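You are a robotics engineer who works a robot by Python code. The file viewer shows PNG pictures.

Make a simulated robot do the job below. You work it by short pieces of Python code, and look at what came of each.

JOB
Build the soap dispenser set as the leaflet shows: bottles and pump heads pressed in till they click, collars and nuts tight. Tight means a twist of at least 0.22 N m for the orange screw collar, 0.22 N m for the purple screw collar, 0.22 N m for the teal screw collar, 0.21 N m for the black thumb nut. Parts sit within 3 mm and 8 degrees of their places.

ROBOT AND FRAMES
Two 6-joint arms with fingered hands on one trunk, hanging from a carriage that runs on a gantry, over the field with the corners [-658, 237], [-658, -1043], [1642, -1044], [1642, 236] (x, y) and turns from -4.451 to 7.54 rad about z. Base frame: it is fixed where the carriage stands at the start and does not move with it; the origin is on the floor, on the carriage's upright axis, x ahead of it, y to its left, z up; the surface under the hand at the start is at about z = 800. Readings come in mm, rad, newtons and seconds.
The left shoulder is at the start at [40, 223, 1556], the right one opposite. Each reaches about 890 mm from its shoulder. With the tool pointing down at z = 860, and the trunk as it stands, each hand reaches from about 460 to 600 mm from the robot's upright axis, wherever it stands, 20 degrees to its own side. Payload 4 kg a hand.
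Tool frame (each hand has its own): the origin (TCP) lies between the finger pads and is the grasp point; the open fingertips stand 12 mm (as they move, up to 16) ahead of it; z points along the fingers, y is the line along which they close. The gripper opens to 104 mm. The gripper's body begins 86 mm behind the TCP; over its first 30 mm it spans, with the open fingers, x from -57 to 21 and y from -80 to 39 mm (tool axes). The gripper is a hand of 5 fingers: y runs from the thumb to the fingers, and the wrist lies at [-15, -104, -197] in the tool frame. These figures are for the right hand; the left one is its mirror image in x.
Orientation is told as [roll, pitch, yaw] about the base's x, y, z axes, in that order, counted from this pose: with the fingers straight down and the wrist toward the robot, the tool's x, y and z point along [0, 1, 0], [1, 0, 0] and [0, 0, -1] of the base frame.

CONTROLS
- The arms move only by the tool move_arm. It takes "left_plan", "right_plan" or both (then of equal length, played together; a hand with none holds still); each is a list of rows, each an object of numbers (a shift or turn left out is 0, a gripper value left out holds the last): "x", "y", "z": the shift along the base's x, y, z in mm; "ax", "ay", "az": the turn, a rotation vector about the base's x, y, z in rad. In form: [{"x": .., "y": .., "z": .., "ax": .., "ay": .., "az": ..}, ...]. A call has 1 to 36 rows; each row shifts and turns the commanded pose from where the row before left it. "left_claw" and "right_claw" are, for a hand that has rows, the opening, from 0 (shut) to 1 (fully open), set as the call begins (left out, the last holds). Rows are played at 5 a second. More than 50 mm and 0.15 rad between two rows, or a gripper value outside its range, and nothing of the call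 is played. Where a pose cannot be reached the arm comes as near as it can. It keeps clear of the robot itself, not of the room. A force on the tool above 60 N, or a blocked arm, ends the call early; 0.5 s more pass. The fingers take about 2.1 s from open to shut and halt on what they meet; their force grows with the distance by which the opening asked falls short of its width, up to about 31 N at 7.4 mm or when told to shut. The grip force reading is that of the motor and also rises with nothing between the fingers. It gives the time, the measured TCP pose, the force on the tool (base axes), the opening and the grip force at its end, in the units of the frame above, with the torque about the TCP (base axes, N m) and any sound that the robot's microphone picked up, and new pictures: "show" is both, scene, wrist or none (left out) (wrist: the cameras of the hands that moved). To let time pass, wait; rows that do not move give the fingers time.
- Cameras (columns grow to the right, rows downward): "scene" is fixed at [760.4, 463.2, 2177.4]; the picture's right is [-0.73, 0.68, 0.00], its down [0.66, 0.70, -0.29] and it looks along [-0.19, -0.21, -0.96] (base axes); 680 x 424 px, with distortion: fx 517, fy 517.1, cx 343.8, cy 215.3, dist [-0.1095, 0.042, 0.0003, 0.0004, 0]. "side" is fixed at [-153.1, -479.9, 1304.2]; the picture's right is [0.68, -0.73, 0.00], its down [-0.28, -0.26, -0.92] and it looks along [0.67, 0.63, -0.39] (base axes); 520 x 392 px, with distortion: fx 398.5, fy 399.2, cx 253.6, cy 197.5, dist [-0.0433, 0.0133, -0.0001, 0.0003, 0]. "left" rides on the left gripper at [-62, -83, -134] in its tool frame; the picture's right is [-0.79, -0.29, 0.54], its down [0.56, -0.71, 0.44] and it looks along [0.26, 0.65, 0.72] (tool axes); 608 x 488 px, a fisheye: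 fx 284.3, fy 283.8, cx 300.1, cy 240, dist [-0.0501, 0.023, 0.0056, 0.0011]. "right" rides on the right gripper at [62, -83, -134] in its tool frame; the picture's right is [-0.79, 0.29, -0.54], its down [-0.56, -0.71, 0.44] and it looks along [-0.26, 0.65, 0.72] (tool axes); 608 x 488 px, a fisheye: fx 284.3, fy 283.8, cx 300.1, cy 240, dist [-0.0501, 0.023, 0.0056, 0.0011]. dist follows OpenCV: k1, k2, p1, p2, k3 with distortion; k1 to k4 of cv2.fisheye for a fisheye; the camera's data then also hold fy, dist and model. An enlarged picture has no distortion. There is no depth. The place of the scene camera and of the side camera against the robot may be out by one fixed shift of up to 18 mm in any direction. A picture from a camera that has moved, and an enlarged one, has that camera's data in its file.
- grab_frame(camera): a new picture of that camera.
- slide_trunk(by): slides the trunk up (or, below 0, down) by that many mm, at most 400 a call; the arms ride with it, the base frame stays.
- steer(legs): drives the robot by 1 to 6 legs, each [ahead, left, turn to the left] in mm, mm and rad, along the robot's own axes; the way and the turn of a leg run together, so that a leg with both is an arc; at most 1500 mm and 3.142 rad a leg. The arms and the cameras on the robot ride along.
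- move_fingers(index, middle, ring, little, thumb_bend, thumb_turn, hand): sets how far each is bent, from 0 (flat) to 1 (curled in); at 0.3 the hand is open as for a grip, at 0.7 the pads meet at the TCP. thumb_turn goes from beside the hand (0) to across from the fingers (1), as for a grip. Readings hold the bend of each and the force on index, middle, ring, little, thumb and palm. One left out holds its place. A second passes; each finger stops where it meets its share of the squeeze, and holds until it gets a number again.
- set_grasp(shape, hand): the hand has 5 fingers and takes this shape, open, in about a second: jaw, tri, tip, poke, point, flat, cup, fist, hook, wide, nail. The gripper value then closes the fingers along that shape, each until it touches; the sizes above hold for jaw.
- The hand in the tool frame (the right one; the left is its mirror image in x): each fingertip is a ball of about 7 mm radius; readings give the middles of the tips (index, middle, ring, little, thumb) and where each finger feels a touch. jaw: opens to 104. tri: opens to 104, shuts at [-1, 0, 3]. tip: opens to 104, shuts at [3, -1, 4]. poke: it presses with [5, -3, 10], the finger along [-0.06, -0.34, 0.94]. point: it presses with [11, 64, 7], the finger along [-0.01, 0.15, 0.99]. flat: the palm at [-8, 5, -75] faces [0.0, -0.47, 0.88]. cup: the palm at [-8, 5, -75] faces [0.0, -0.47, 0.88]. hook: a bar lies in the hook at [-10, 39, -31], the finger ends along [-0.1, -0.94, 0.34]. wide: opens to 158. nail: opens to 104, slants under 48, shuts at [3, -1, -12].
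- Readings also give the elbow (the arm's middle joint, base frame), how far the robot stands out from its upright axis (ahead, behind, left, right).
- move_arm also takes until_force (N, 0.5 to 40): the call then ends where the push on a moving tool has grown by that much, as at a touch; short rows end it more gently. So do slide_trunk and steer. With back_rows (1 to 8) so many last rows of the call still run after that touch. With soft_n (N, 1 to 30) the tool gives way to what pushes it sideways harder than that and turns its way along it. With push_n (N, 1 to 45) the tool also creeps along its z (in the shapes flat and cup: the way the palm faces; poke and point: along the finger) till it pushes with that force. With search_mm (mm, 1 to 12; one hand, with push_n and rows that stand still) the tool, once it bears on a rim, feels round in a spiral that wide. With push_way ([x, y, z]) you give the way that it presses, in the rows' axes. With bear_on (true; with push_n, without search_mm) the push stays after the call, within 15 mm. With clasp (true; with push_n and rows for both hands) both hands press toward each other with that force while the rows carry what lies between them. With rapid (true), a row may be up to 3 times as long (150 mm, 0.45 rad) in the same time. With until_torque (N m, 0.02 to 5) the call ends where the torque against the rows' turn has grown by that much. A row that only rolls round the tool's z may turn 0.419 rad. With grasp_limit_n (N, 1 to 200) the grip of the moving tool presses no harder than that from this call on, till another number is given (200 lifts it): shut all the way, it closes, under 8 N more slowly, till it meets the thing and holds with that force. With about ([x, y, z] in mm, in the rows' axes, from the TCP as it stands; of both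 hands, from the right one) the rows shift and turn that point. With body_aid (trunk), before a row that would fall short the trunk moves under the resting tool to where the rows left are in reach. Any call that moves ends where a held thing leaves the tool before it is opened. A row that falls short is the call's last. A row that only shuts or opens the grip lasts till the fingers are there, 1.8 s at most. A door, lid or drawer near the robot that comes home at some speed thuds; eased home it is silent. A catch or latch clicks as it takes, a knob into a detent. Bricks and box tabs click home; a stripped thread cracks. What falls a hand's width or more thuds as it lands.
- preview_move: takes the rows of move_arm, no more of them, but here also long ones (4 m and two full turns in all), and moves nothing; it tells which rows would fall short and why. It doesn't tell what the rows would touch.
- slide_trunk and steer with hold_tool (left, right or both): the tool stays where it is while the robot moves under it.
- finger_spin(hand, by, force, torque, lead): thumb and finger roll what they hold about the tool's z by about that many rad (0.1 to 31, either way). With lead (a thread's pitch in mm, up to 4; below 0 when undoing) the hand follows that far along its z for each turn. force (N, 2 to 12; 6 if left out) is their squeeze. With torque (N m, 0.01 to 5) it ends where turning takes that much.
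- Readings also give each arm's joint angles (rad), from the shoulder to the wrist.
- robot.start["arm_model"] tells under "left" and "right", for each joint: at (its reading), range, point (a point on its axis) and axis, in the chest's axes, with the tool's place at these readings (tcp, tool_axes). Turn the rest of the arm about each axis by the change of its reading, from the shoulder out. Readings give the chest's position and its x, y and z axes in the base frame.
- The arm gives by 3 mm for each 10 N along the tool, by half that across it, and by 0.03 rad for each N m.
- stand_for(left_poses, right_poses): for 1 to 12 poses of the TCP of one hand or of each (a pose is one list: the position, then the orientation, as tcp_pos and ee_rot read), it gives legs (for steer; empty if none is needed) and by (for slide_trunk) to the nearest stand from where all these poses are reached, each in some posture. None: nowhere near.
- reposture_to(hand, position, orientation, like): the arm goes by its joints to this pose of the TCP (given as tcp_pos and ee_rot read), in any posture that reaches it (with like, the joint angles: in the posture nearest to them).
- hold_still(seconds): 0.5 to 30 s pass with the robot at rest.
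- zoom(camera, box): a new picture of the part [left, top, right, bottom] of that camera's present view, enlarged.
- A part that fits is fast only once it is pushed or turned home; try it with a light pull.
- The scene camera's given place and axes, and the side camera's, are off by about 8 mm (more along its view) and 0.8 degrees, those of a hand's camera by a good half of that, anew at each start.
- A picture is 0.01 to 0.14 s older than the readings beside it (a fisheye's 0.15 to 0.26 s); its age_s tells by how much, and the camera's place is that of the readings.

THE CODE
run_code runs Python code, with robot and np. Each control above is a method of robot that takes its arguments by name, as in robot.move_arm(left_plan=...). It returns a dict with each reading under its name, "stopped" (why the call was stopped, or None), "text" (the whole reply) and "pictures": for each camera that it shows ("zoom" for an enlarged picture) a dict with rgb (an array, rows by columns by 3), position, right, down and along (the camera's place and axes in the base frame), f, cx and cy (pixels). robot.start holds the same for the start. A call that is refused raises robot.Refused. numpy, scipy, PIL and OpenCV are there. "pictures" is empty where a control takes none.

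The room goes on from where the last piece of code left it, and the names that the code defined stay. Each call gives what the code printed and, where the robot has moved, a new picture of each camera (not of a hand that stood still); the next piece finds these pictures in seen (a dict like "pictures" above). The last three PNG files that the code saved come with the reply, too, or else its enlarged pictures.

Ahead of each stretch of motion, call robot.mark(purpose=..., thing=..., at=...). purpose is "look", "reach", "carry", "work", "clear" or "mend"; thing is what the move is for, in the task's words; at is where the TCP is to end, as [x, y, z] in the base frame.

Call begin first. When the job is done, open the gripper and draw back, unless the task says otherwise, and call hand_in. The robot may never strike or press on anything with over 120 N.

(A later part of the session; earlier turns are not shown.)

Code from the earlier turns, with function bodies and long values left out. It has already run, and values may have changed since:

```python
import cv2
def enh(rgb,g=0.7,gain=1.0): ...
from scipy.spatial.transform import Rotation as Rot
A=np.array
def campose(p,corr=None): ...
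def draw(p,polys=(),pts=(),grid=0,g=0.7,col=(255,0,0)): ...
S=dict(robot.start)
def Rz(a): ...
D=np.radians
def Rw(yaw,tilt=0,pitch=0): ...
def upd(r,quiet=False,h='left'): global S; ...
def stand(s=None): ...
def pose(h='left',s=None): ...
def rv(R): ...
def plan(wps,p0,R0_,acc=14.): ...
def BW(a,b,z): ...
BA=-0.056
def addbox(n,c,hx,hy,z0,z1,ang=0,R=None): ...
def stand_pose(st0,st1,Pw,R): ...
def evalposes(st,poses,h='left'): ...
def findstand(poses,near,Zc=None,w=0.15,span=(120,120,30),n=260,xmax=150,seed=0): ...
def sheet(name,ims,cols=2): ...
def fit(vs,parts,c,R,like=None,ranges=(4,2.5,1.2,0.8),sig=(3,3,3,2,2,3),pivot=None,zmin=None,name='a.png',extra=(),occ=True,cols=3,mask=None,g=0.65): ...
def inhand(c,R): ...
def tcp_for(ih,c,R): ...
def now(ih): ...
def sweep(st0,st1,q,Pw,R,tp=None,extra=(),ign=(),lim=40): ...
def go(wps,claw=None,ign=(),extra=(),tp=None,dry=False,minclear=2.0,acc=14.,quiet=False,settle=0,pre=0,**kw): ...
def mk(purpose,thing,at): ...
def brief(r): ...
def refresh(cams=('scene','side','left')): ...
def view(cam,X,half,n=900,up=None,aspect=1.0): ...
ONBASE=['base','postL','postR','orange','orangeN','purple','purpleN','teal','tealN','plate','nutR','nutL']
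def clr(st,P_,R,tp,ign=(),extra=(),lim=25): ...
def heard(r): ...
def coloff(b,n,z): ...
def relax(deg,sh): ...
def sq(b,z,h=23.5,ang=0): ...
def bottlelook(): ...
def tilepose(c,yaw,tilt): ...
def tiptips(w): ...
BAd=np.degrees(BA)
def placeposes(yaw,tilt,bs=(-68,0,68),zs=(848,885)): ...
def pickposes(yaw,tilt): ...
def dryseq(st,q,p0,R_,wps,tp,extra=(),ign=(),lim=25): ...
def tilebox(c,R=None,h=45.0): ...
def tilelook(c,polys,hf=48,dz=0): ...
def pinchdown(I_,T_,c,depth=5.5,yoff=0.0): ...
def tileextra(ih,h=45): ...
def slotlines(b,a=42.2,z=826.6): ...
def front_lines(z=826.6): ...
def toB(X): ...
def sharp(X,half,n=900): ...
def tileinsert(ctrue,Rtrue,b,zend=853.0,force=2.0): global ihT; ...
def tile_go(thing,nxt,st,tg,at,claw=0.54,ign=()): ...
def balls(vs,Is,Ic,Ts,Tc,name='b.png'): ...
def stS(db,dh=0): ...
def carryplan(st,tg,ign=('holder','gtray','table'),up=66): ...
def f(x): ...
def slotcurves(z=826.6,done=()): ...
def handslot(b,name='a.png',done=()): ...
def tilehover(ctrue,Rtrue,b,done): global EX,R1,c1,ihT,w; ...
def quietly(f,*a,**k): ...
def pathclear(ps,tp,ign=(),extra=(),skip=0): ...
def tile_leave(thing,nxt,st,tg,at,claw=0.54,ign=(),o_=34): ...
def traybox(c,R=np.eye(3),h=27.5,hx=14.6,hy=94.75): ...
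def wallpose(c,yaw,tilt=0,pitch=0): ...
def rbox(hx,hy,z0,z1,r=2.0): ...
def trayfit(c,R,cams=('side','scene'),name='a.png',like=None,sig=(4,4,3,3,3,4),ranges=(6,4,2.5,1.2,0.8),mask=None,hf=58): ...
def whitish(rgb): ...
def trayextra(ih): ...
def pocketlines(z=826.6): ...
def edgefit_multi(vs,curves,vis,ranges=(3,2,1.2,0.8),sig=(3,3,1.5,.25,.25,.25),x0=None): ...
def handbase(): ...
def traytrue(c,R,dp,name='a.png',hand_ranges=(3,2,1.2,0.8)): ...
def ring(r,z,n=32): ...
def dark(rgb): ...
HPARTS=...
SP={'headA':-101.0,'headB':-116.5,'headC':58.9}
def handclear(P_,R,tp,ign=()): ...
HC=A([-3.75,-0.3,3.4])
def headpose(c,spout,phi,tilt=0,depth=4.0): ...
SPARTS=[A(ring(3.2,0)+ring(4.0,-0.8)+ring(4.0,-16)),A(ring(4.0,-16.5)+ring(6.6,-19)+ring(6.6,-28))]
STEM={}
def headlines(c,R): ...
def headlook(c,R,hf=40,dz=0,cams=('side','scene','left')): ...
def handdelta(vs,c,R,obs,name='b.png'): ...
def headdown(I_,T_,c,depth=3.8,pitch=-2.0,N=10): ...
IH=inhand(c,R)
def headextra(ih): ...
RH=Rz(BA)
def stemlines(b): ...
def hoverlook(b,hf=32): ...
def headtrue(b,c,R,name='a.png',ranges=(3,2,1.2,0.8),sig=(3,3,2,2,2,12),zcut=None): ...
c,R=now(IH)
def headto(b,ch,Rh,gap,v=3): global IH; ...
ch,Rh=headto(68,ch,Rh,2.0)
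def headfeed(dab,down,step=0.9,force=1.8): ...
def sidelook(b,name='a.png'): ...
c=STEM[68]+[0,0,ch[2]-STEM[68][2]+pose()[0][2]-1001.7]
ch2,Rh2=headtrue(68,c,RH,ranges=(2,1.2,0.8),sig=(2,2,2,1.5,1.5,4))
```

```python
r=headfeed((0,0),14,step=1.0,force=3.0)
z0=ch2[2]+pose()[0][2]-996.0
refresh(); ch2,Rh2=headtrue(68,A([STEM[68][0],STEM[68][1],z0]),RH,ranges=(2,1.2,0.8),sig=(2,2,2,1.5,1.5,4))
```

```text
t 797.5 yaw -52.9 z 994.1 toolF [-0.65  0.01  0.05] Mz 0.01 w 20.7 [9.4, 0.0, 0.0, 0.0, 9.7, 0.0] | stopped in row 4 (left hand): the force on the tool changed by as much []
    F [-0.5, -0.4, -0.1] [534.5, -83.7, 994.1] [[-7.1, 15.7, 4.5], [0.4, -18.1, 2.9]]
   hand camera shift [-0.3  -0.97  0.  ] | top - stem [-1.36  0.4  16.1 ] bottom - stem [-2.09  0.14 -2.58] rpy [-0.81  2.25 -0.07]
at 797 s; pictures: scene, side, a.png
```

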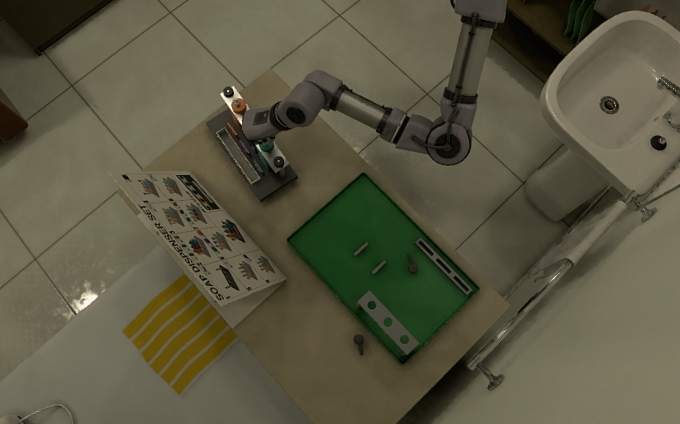

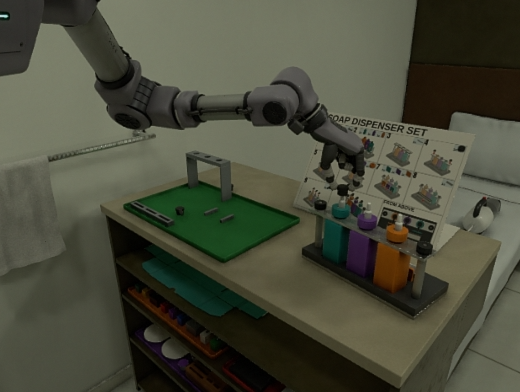

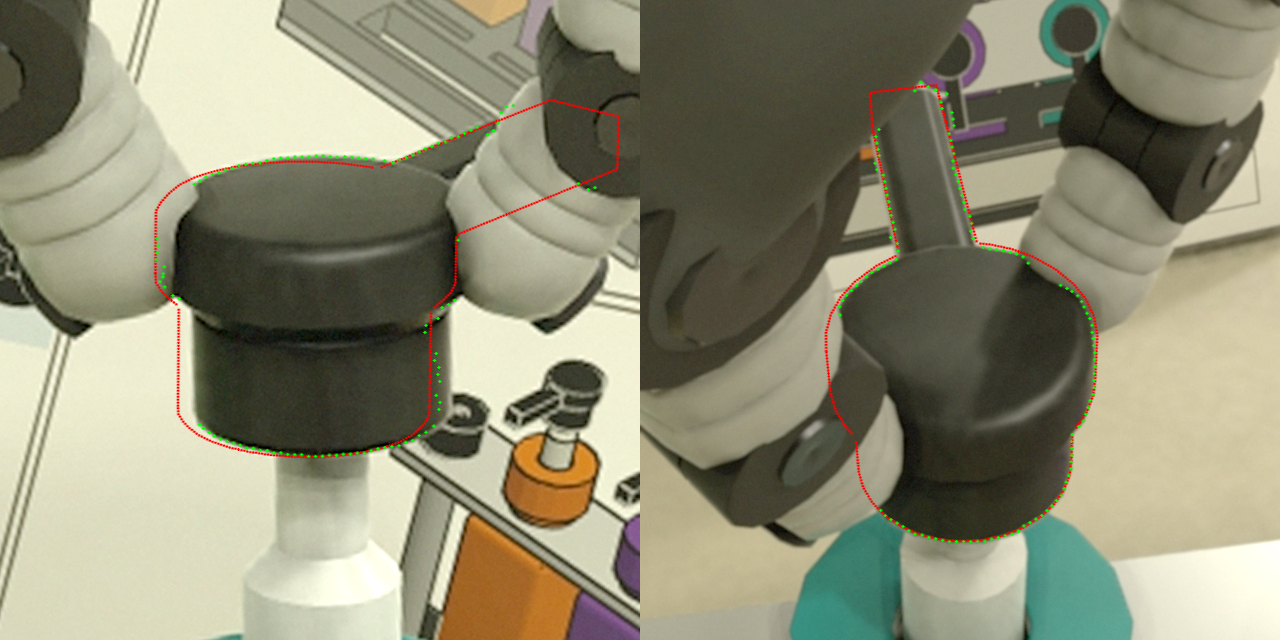

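```python
ims=[]
z=robot.zoom(camera='side',box=[345,190,385,225])['pictures']['zoom']; ims.append(cv2.resize(enh(z['rgb'],0.7),None,fx=1.6,fy=1.6,interpolation=cv2.INTER_CUBIC))
z=robot.zoom(camera='side',box=[300,165,360,215])['pictures']['zoom']; ims.append(cv2.resize(enh(z['rgb'],0.7),None,fx=1.6,fy=1.6,interpolation=cv2.INTER_CUBIC))
z=robot.zoom(camera='left',box=[205,330,275,400])['pictures']['zoom']; ims.append(cv2.resize(np.rot90(enh(z['rgb'],0.7),-1).copy(),None,fx=1.4,fy=1.4,interpolation=cv2.INTER_CUBIC))
z=robot.zoom(camera='scene',box=[150,180,200,230])['pictures']['zoom']; ims.append(cv2.resize(np.rot90(enh(z['rgb'],0.7),-1).copy(),None,fx=1.3,fy=1.3,interpolation=cv2.INTER_CUBIC))
sheet('a.png',ims,2)
```

```text
at 797 s; pictures: a.png
```

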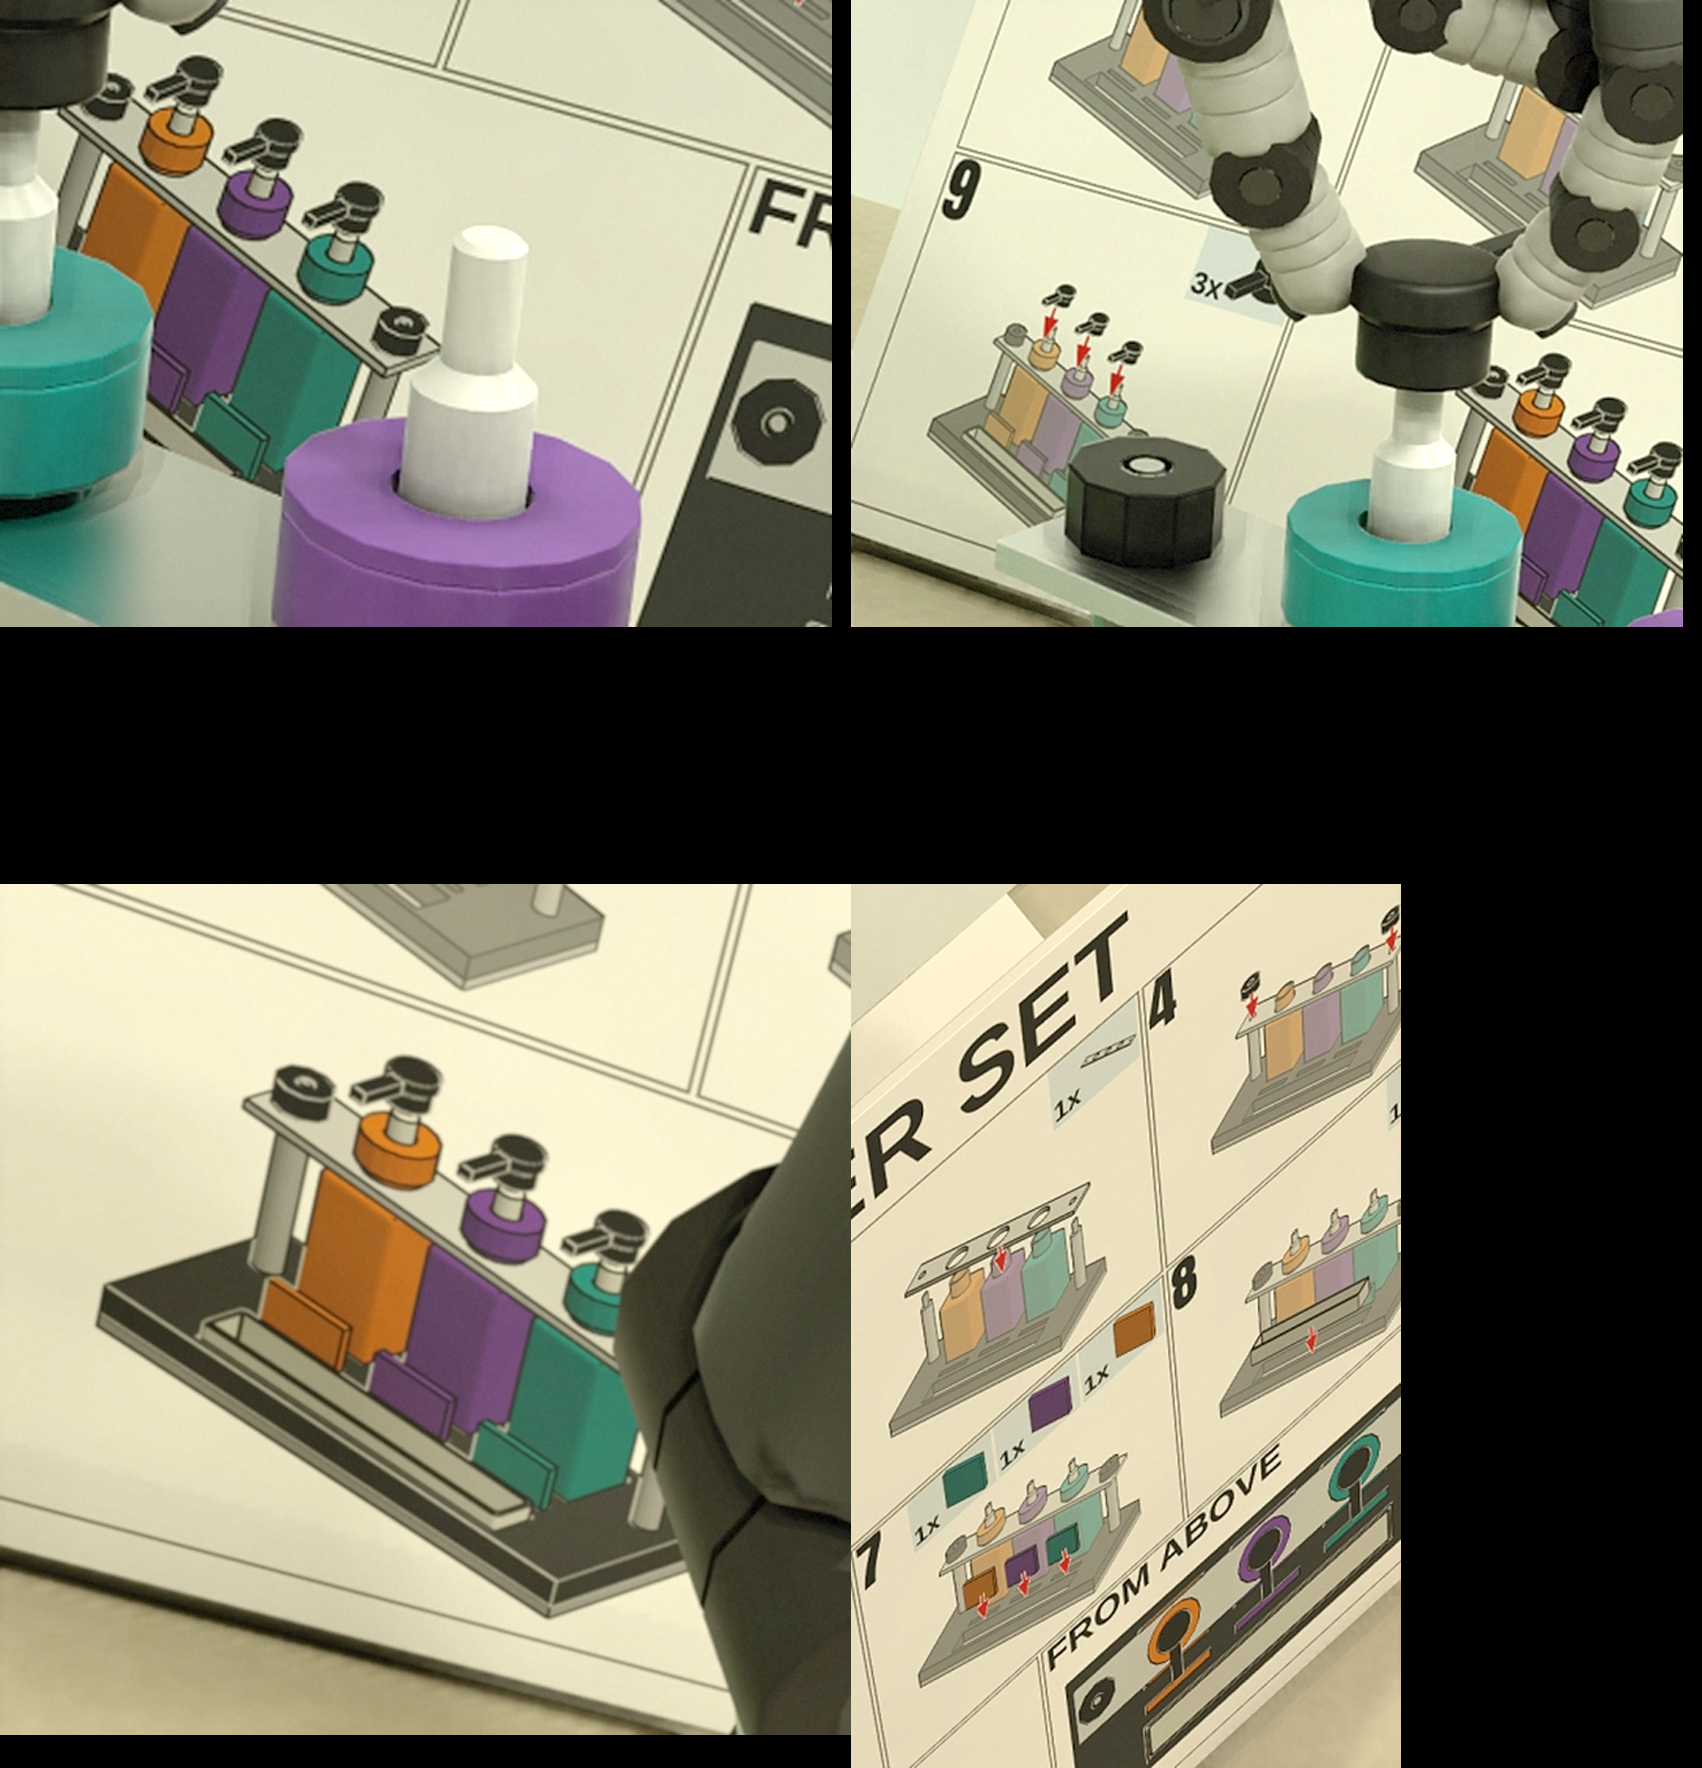

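```python
def press(dz,dab=(0,0),step=1.0,rot=None,still=2,force=None,**kw):
    n=max(1,int(round(abs(dz)/step))); d=Rz(BA)@A([dab[0],dab[1],0.]); rows=[]
    for i in range(n):
        x=dict(x=float(d[0]/n),y=float(d[1]/n),z=-dz/n)
        if rot is not None: w_=Rz(BA)@D(A(rot,float))/n; x.update(ax=float(w_[0]),ay=float(w_[1]),az=float(w_[2]))
        rows.append(x)
    if force: kw['until_force']=force
    r=upd(robot.move_arm(left_plan=rows+[{}]*still,**kw),quiet=True); Fm=r.get('left_mean force') or r['left_force']
    print('t %.1f'%r['time_s'],'F(a,b,z)',Rz(-BA)@A(Fm,float),'M',r['left_moment'],'tcp',r['left_tcp_pos'],'fingers',r['left_finger forces'],A(S['left_fingertips'])[[0,4]].tolist(),str(r['stopped'])[:40],heard(r)); return r
r=press(6,still=3)
def closelook(b,name='a.png',hf=30):
    refresh(); s=STEM[b]; v1=view('side',s-[0,0,4],hf,700); v2=view('left',s-[0,0,4],hf,700); v3=view('scene',s-[0,0,8],hf,700)
    rt=np.cross(s-campose(v1)[0],[0,0,1.]); rt/=np.linalg.norm(rt)
    L=[[s+[0,0,z]+rt*k for k in (-19,-15 if z%10 else -13)] for z in range(-20,22,2)]
    sheet(name,[draw(v1,L+stemlines(b)[1:],g=0.6),draw(v2,stemlines(b)[1:],g=0.6),draw(v3,stemlines(b)[1:],g=0.6)],3); return v1,v2,v3
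_=closelook(68)
```

```text
t 799.3 F(a,b,z) [-1.83  1.57  6.52] M [-0.01, 0.03, 0.0] tcp [535.2, -83.6, 992.6] fingers [9.5, 0.1, 0.1, 0.0, 12.1, 0.0] [[-7.3, 14.8, 3.7], [-0.3, -18.8, 3.4]] None ['heard: snap']
at 799 s; pictures: scene, left, side
```

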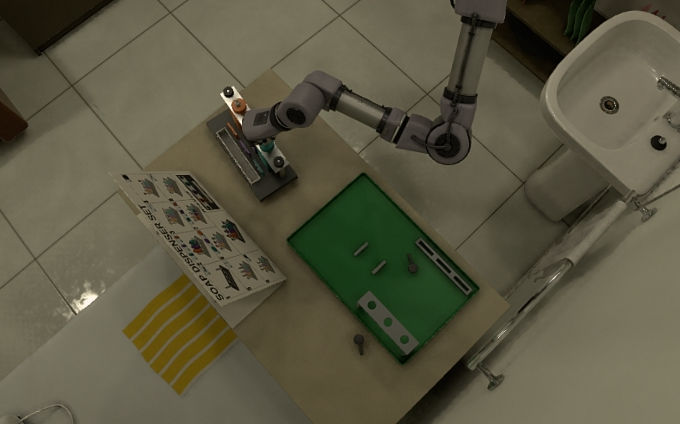

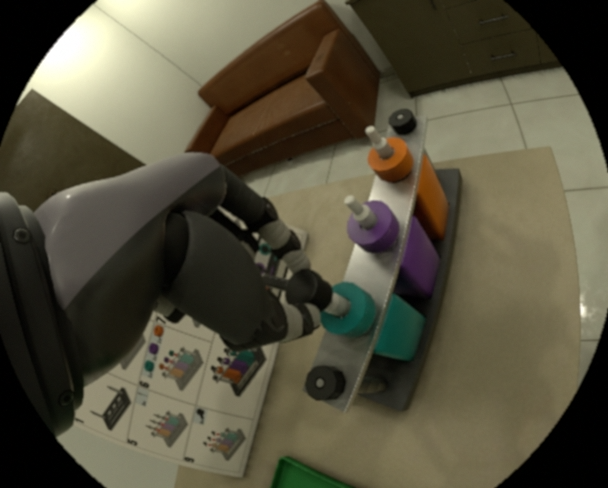

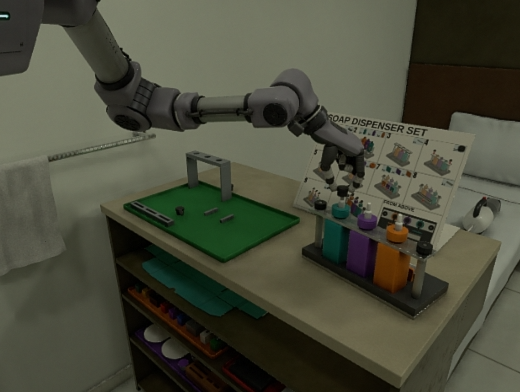

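```python
v1,v2,v3=closelook(68,name='b.png',hf=28)
s=STEM[68]; rt=np.cross(s-campose(v1)[0],[0,0,1.]); rt/=np.linalg.norm(rt)
L=[[s+[0,0,z]+rt*k for k in (-19,-15 if z%10 else -13)] for z in range(-20,22,2)]
sheet('b.png',[draw(v1,L+stemlines(68)[1:],g=0.6),draw(v2,stemlines(68)[1:],g=0.6)],2)
```

```text
at 799 s; pictures: b.png
```

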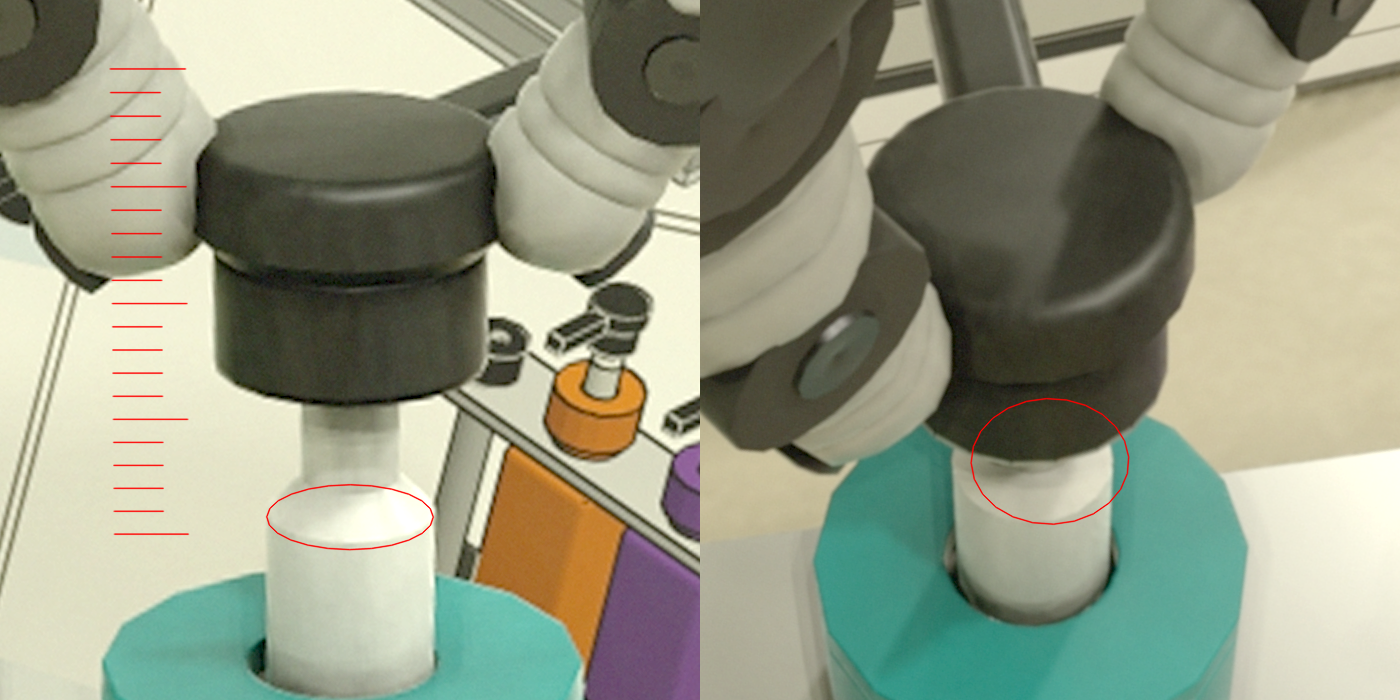

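```python
z=robot.zoom(camera='left',box=[222,338,262,378])['pictures']['zoom']; a=cv2.resize(np.rot90(enh(z['rgb'],0.6),-1).copy(),(1000,1000),interpolation=cv2.INTER_CUBIC)
z=robot.zoom(camera='side',box=[349,190,369,210])['pictures']['zoom']; b=cv2.resize(enh(z['rgb'],0.6),(1000,1000),interpolation=cv2.INTER_CUBIC)
for im in (a,b):
    for y in range(0,1000,50): cv2.line(im,(0,y),(12,y),(255,0,0),1); cv2.putText(im,str(y),(14,y+4),0,0.4,(255,0,0),1)
sheet('a.png',[a,b],2)
```

```text
at 799 s; pictures: a.png
```

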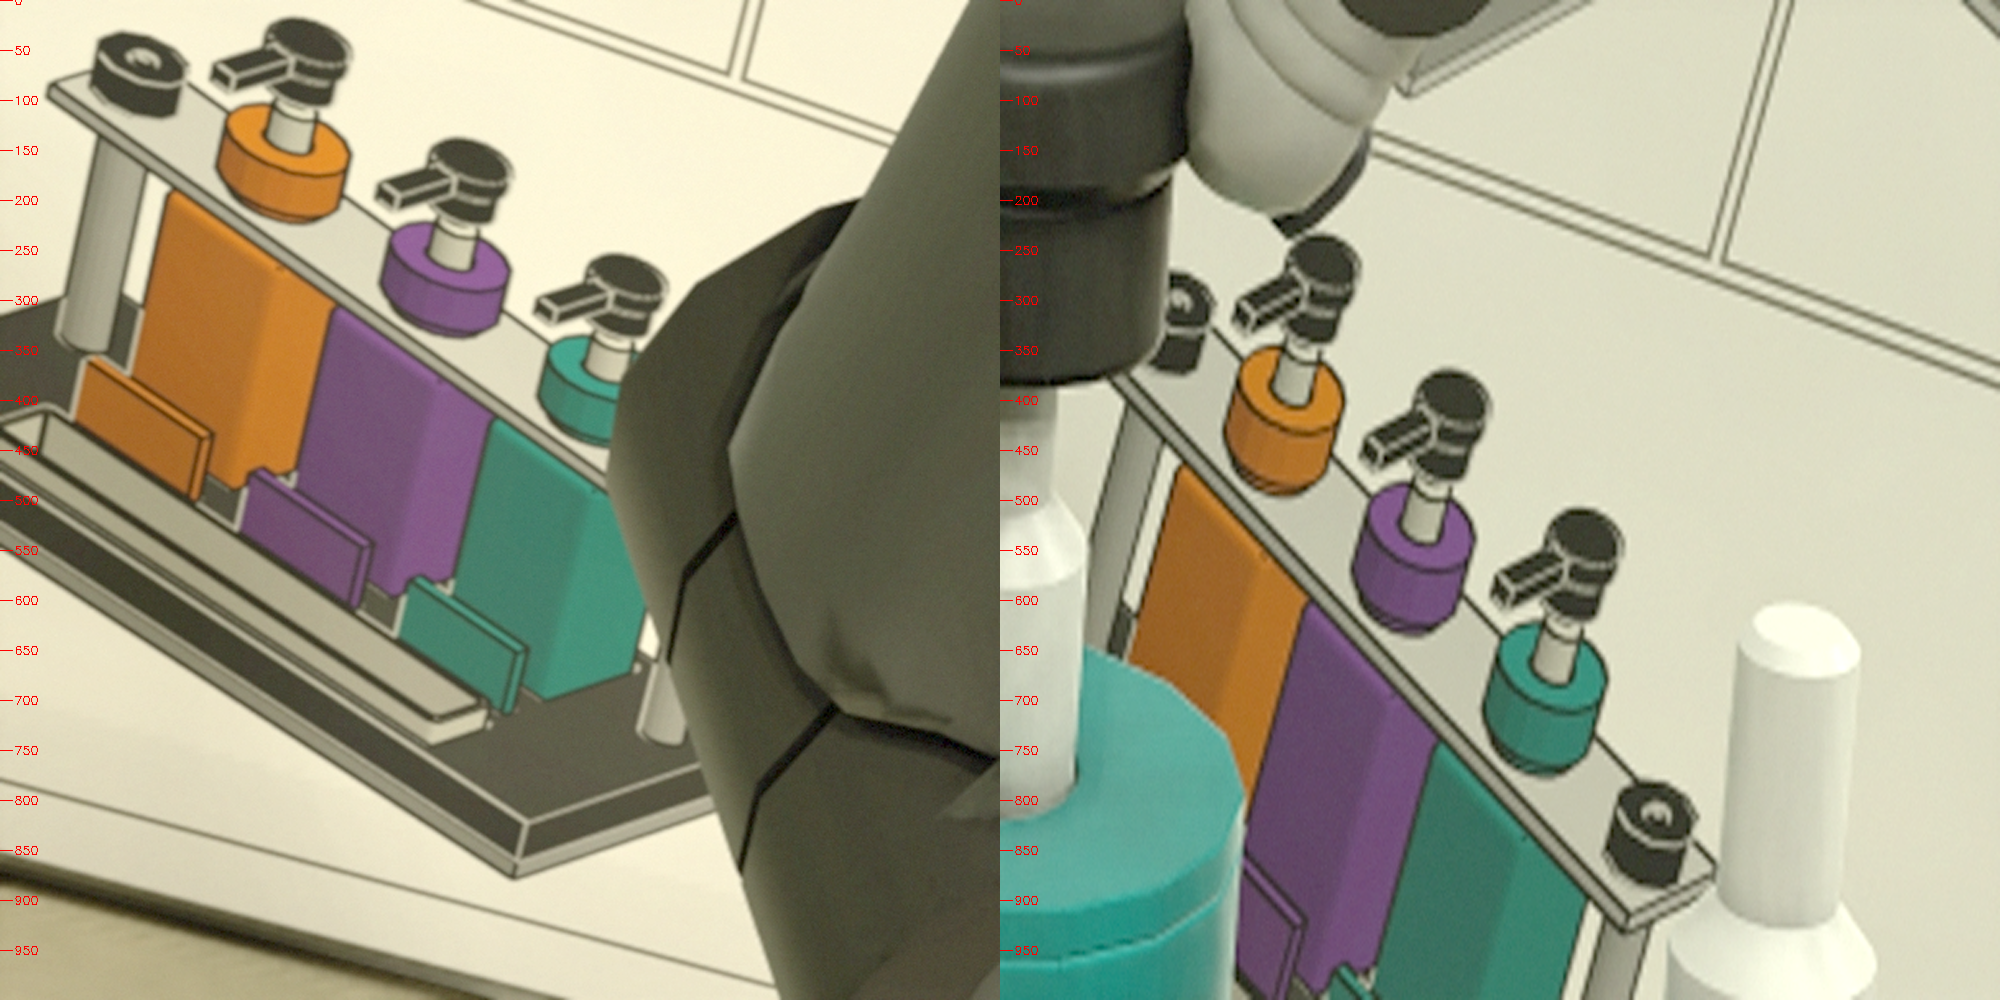

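```python
r=press(4,dab=(-0.9,0.8),still=3,left_claw=0.0,grasp_limit_n=14)
def closelook(b,name='b.png',hf=28):
    refresh(); s=STEM[b]; v1=view('side',s-[0,0,4],hf,700); v2=view('left',s-[0,0,4],hf,700)
    rt=np.cross(s-campose(v1)[0],[0,0,1.]); rt/=np.linalg.norm(rt)
    L=[[s+[0,0,z]+rt*k for k in (-19,-15 if z%10 else -13)] for z in range(-20,22,2)]
    sheet(name,[draw(v1,L+stemlines(b)[1:],g=0.6),draw(v2,[],g=0.6)],2); return v1,v2
_=closelook(68,name='c.png')
```

```text
t 800.8 F(a,b,z) [-1.37  0.35  7.78] M [-0.01, 0.05, 0.02] tcp [535.1, -83.9, 988.0] fingers [14.5, 0.0, 0.0, 0.0, 15.6, 0.0] [[-7.3, 14.8, 3.7], [1.3, -18.4, 1.4]] None []
at 801 s; pictures: scene, left, side, c.png
```

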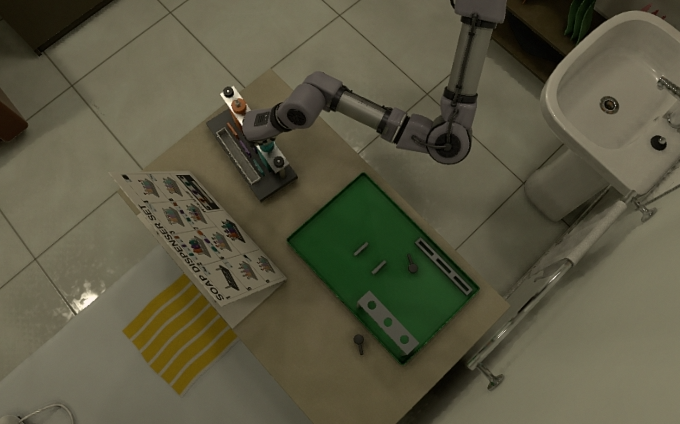

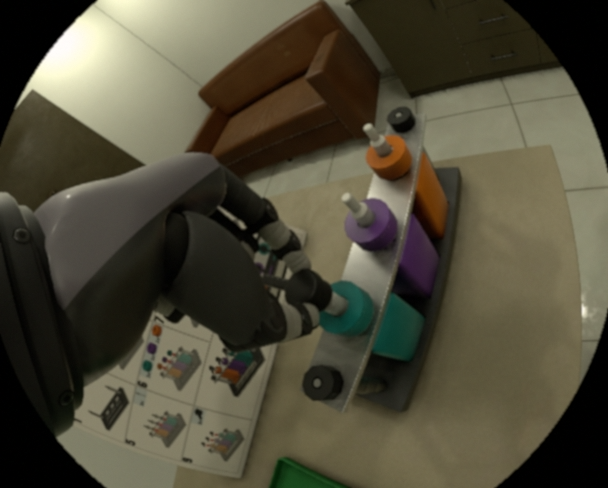

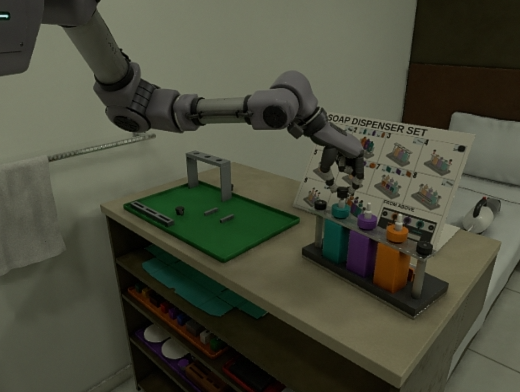

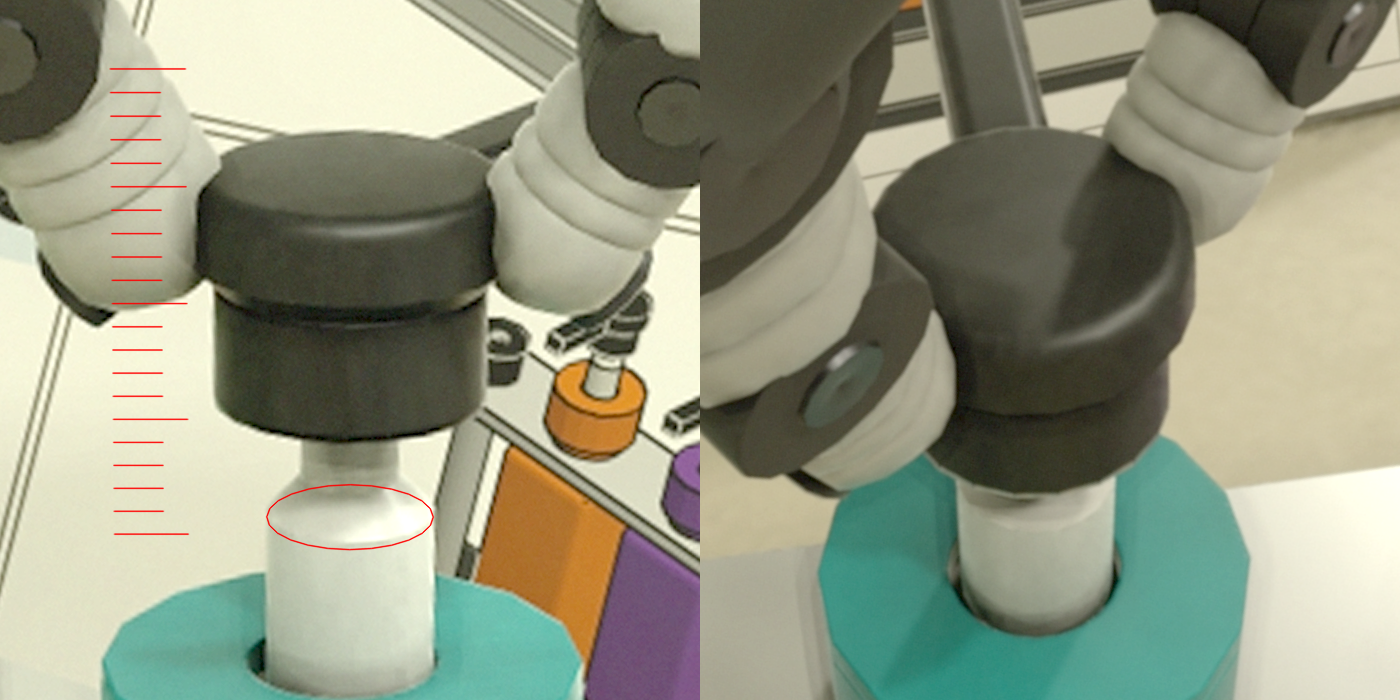

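```python
r=press(3,dab=(-0.6,0.15),still=3)
_=closelook(68,name='c.png')
```

```text
t 802.1 F(a,b,z) [-1.55  1.27 10.36] M [0.05, 0.02, -0.04] tcp [536.0, -84.6, 987.0] fingers [14.6, 0.0, 0.0, 0.0, 16.4, 0.0] [[-7.3, 14.8, 3.7], [-1.2, -17.8, 2.7]] None ['heard: snap']
at 802 s; pictures: scene, side, c.png
```

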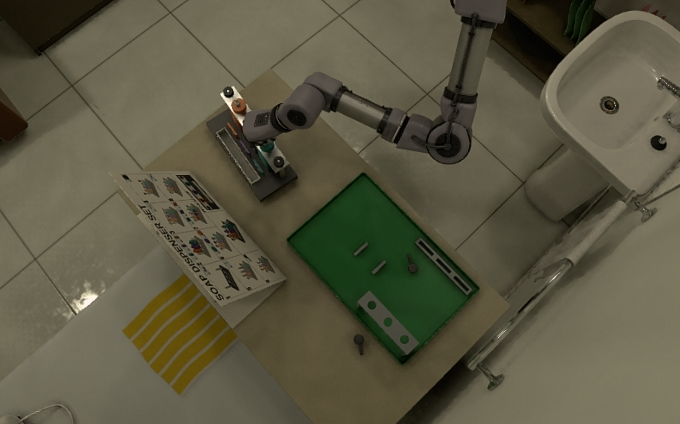

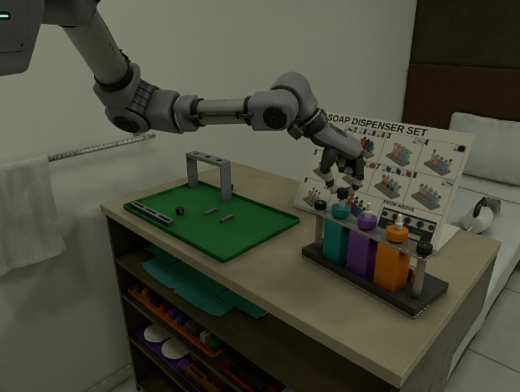

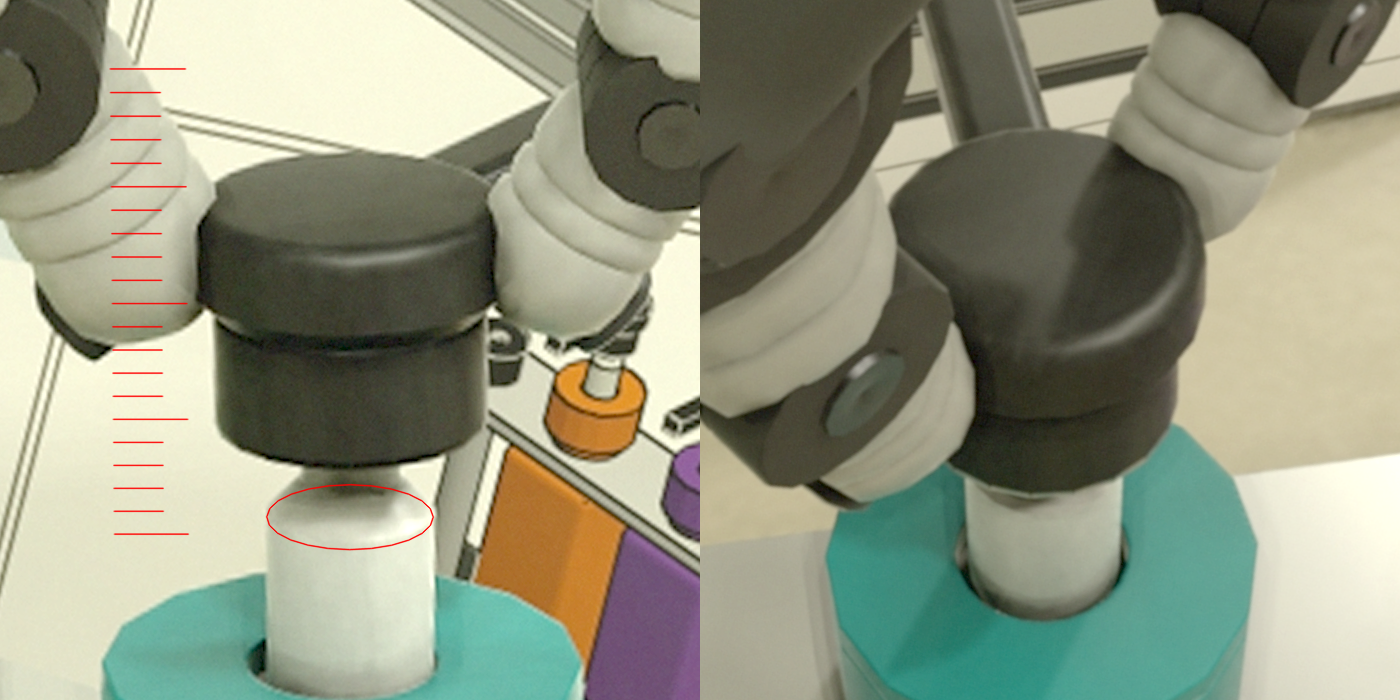

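```python
r=press(-3.5,dab=(0.2,-0.3),still=3)
```

```text
t 803.6 F(a,b,z) [0.65 0.12 4.06] M [-0.02, 0.08, -0.01] tcp [534.8, -84.1, 986.6] fingers [13.7, 0.0, 0.1, 0.1, 13.6, 0.0] [[-7.3, 14.8, 3.7], [0.2, -17.5, 2.7]] None []
at 804 s; pictures: scene, side
```

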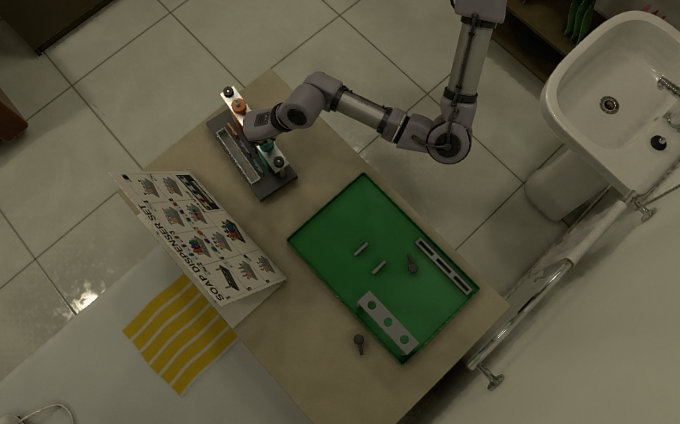

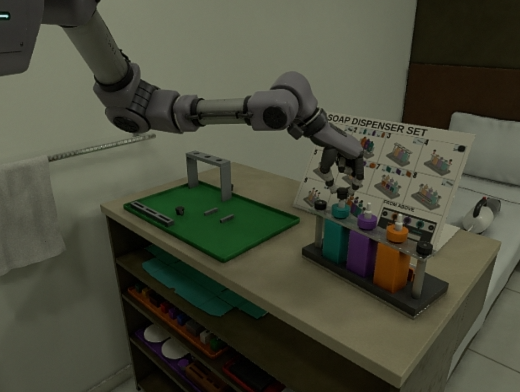

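```python
r=press(-2.2,dab=(1.1,-0.4),still=3,step=0.75)
```

```text
t 804.9 F(a,b,z) [-0.24  0.09  0.68] M [0.01, 0.0, 0.02] tcp [535.0, -84.1, 987.1] fingers [12.9, 0.0, 0.1, 0.0, 13.0, 0.0] [[-7.3, 14.8, 3.7], [0.2, -17.5, 2.7]] None []
at 805 s; pictures: scene, side
```

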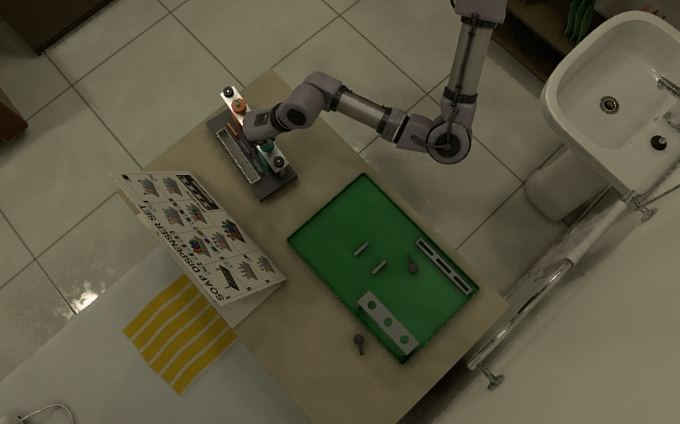

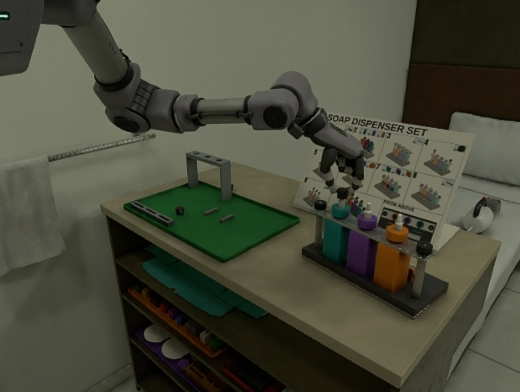

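```python
mk('work','pump head',pose()[0])
r=press(-2.1,dab=(0.55,-0.35),still=3,step=0.7)
_=closelook(68,name='c.png')
```

```text
t 806.2 F(a,b,z) [ 0.28 -0.34 -2.55] M [-0.04, 0.01, -0.04] tcp [534.4, -84.6, 988.7] fingers [12.5, 0.0, 0.0, 0.1, 12.2, 0.1] [[-7.3, 14.8, 3.7], [0.2, -17.5, 2.7]] None []
at 806 s; pictures: scene, side, c.png
```

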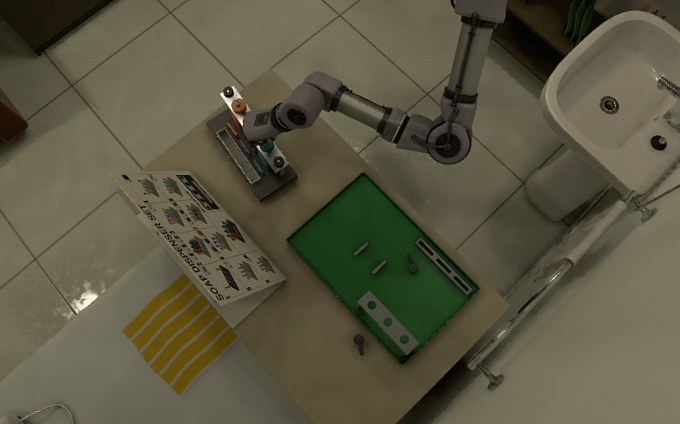

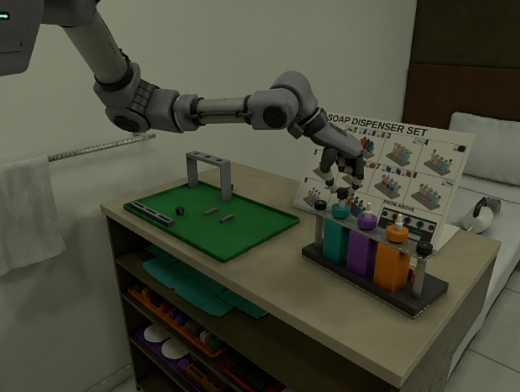

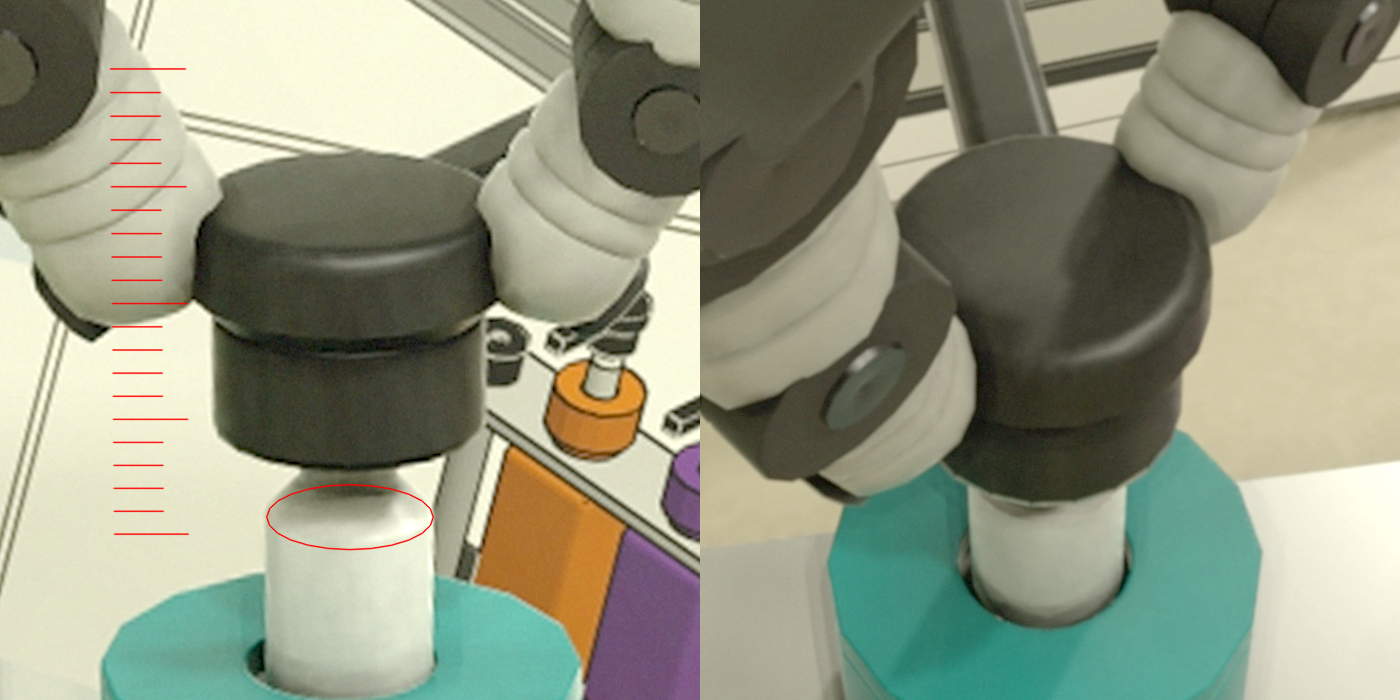

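```python
def addhead(b,n):
    addbox(n,STEM[b],12.8,12.8,969,988,BA); addbox(n+'s',STEM[b]+Rz(BA)@A([26,0,0]),14,3.8,981,987,BA); ONBASE.extend([n,n+'s'])
addhead(68,'hT')
cB=A([455.9,394.6,823.3]); RB=Rz(D(SP['headB']))
def headpose(c,spout,phi,tilt=0,depth=4.0,pitch=0):
    R=Rw(spout-phi,tilt,pitch); return A(c,float)-[0,0,depth]-R@HC,R
PB=[headpose(cB+[0,0,dz],SP['headB'],46,0,pitch=-2) for dz in (0,50,110)]
stB2=findstand(PB,(-120,150,D(-45),1400),n=150,xmax=200,w=0.12)
print(clr(stB2,*PB[0],tiptips(34),lim=45,ign=('headB',)))
p0,R_=pose()
for st in (stB2,(-120,200,D(-45),1400),(-140,220,D(-48),1400),(-160,180,D(-42),1400)):
    pe,Re=stand_pose(st,stand(),*headpose(cB+[0,0,90],SP['headB'],46,0,pitch=-2)); 
    wps=[(p0+[0,0,26],R_,8,8),((p0+pe)/2*[1,1,0]+[0,0,1012],Rot.from_rotvec(rv(Re@R_.T)*0.5).as_matrix()@R_,40,60),(pe,Re,40)]
    ps=plan(wps,p0,R_); wst,bad,q=pathclear(ps,tiptips(34),ign=('hT','hTs','pumpT'),skip=0)
    print(np.round(st,2),evalposes(st,PB),pe,len(ps),wst,bad,np.round(q,2),round(quietly(sweep,stand(),st,q,pe,Re,tp=tiptips(34)),1))
```

```text
stand [ -94.  318.  -53. 1400.] [0.31 0.34 0.31]
(0.31, {'table': (10, 'hand27'), 'gtray': (6, 'hand27'), 'holder': (19, 'hand12'), 'rack': (38, 'hand2')})
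[ -94.17  317.53   -0.92 1400.  ] [0.31 0.34 0.31] [434.58  77.1  913.01] 22 (35.2, 'colTn', 'hand27', 0) 7 [-0.22  1.02  0.    1.61  1.66 -1.61 -1.93] 45.0
[-120.    200.     -0.79 1400.  ] [0.19 0.17 0.22] [481.88 113.34 913.01] 23 (35.2, 'colTn', 'hand27', 0) 16 [-1.15  2.25  0.    1.24  2.86 -1.05 -2.9 ] 78.3
[-140.    220.     -0.84 1400.  ] [0.19 0.18 0.22] [493.73 122.58 913.01] 22 (35.4, 'colTn', 'hand27', 0) 16 [-1.15  2.22  0.    1.19  2.86 -1.09 -2.89] 78.3
[-160.    180.     -0.73 1400.  ] [-0.3   0.06 -0.3 ] [529.44  92.95 913.01] 23 (35.4, 'colTn', 'hand27', 0) 2 [ 0.28  0.82  0.    1.05  1.23 -2.01 -2.4 ] 55.4
at 806 s; pictures: none, as the robot has not moved
```

```python
def scan(poses,xs,ys,hs,top=5):
    o=[(round(float(evalposes((x,y,D(h),1400),poses).min()),2),x,y,h) for x in xs for y in ys for h in hs]; return sorted(o,reverse=True)[:top]
PB=[headpose(cB+[0,0,dz],SP['headB'],43,0,pitch=-2) for dz in (0,70)]
print(scan(PB,(-100,-50,0,50),(170,230),(-35,-45,-55,-62)))
PB2=[headpose(cB+[0,0,dz],SP['headB'],-70,0,pitch=-2) for dz in (0,70)]
print(scan(PB2,(-200,-150,-100),(-100,-30,40),(-5,-20,-35)))
PL2=[headpose(BW(0,0,z),BAd,-70,0,pitch=-2) for z in (987,1008)]
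print(scan(PL2,(-250,-200,-150,-100),(-200,-130,-60),(-15,-25,-35,-45)))
```

```text
[(0.33, -50, 230, -45), (0.3, 50, 170, -35), (0.3, 0, 230, -45), (0.27, -50, 170, -45), (0.27, -100, 170, -45)]
[(0.42, -100, 40, -5), (0.39, -100, 40, -20), (0.33, -150, 40, -20), (0.3, -100, -30, -20), (0.2, -100, -30, -5)]
[(0.4, -250, -200, -35), (0.34, -200, -200, -25), (0.3, -250, -130, -45), (0.29, -200, -130, -35), (0.26, -200, -200, -35)]
at 806 s; pictures: none, as the robot has not moved
```

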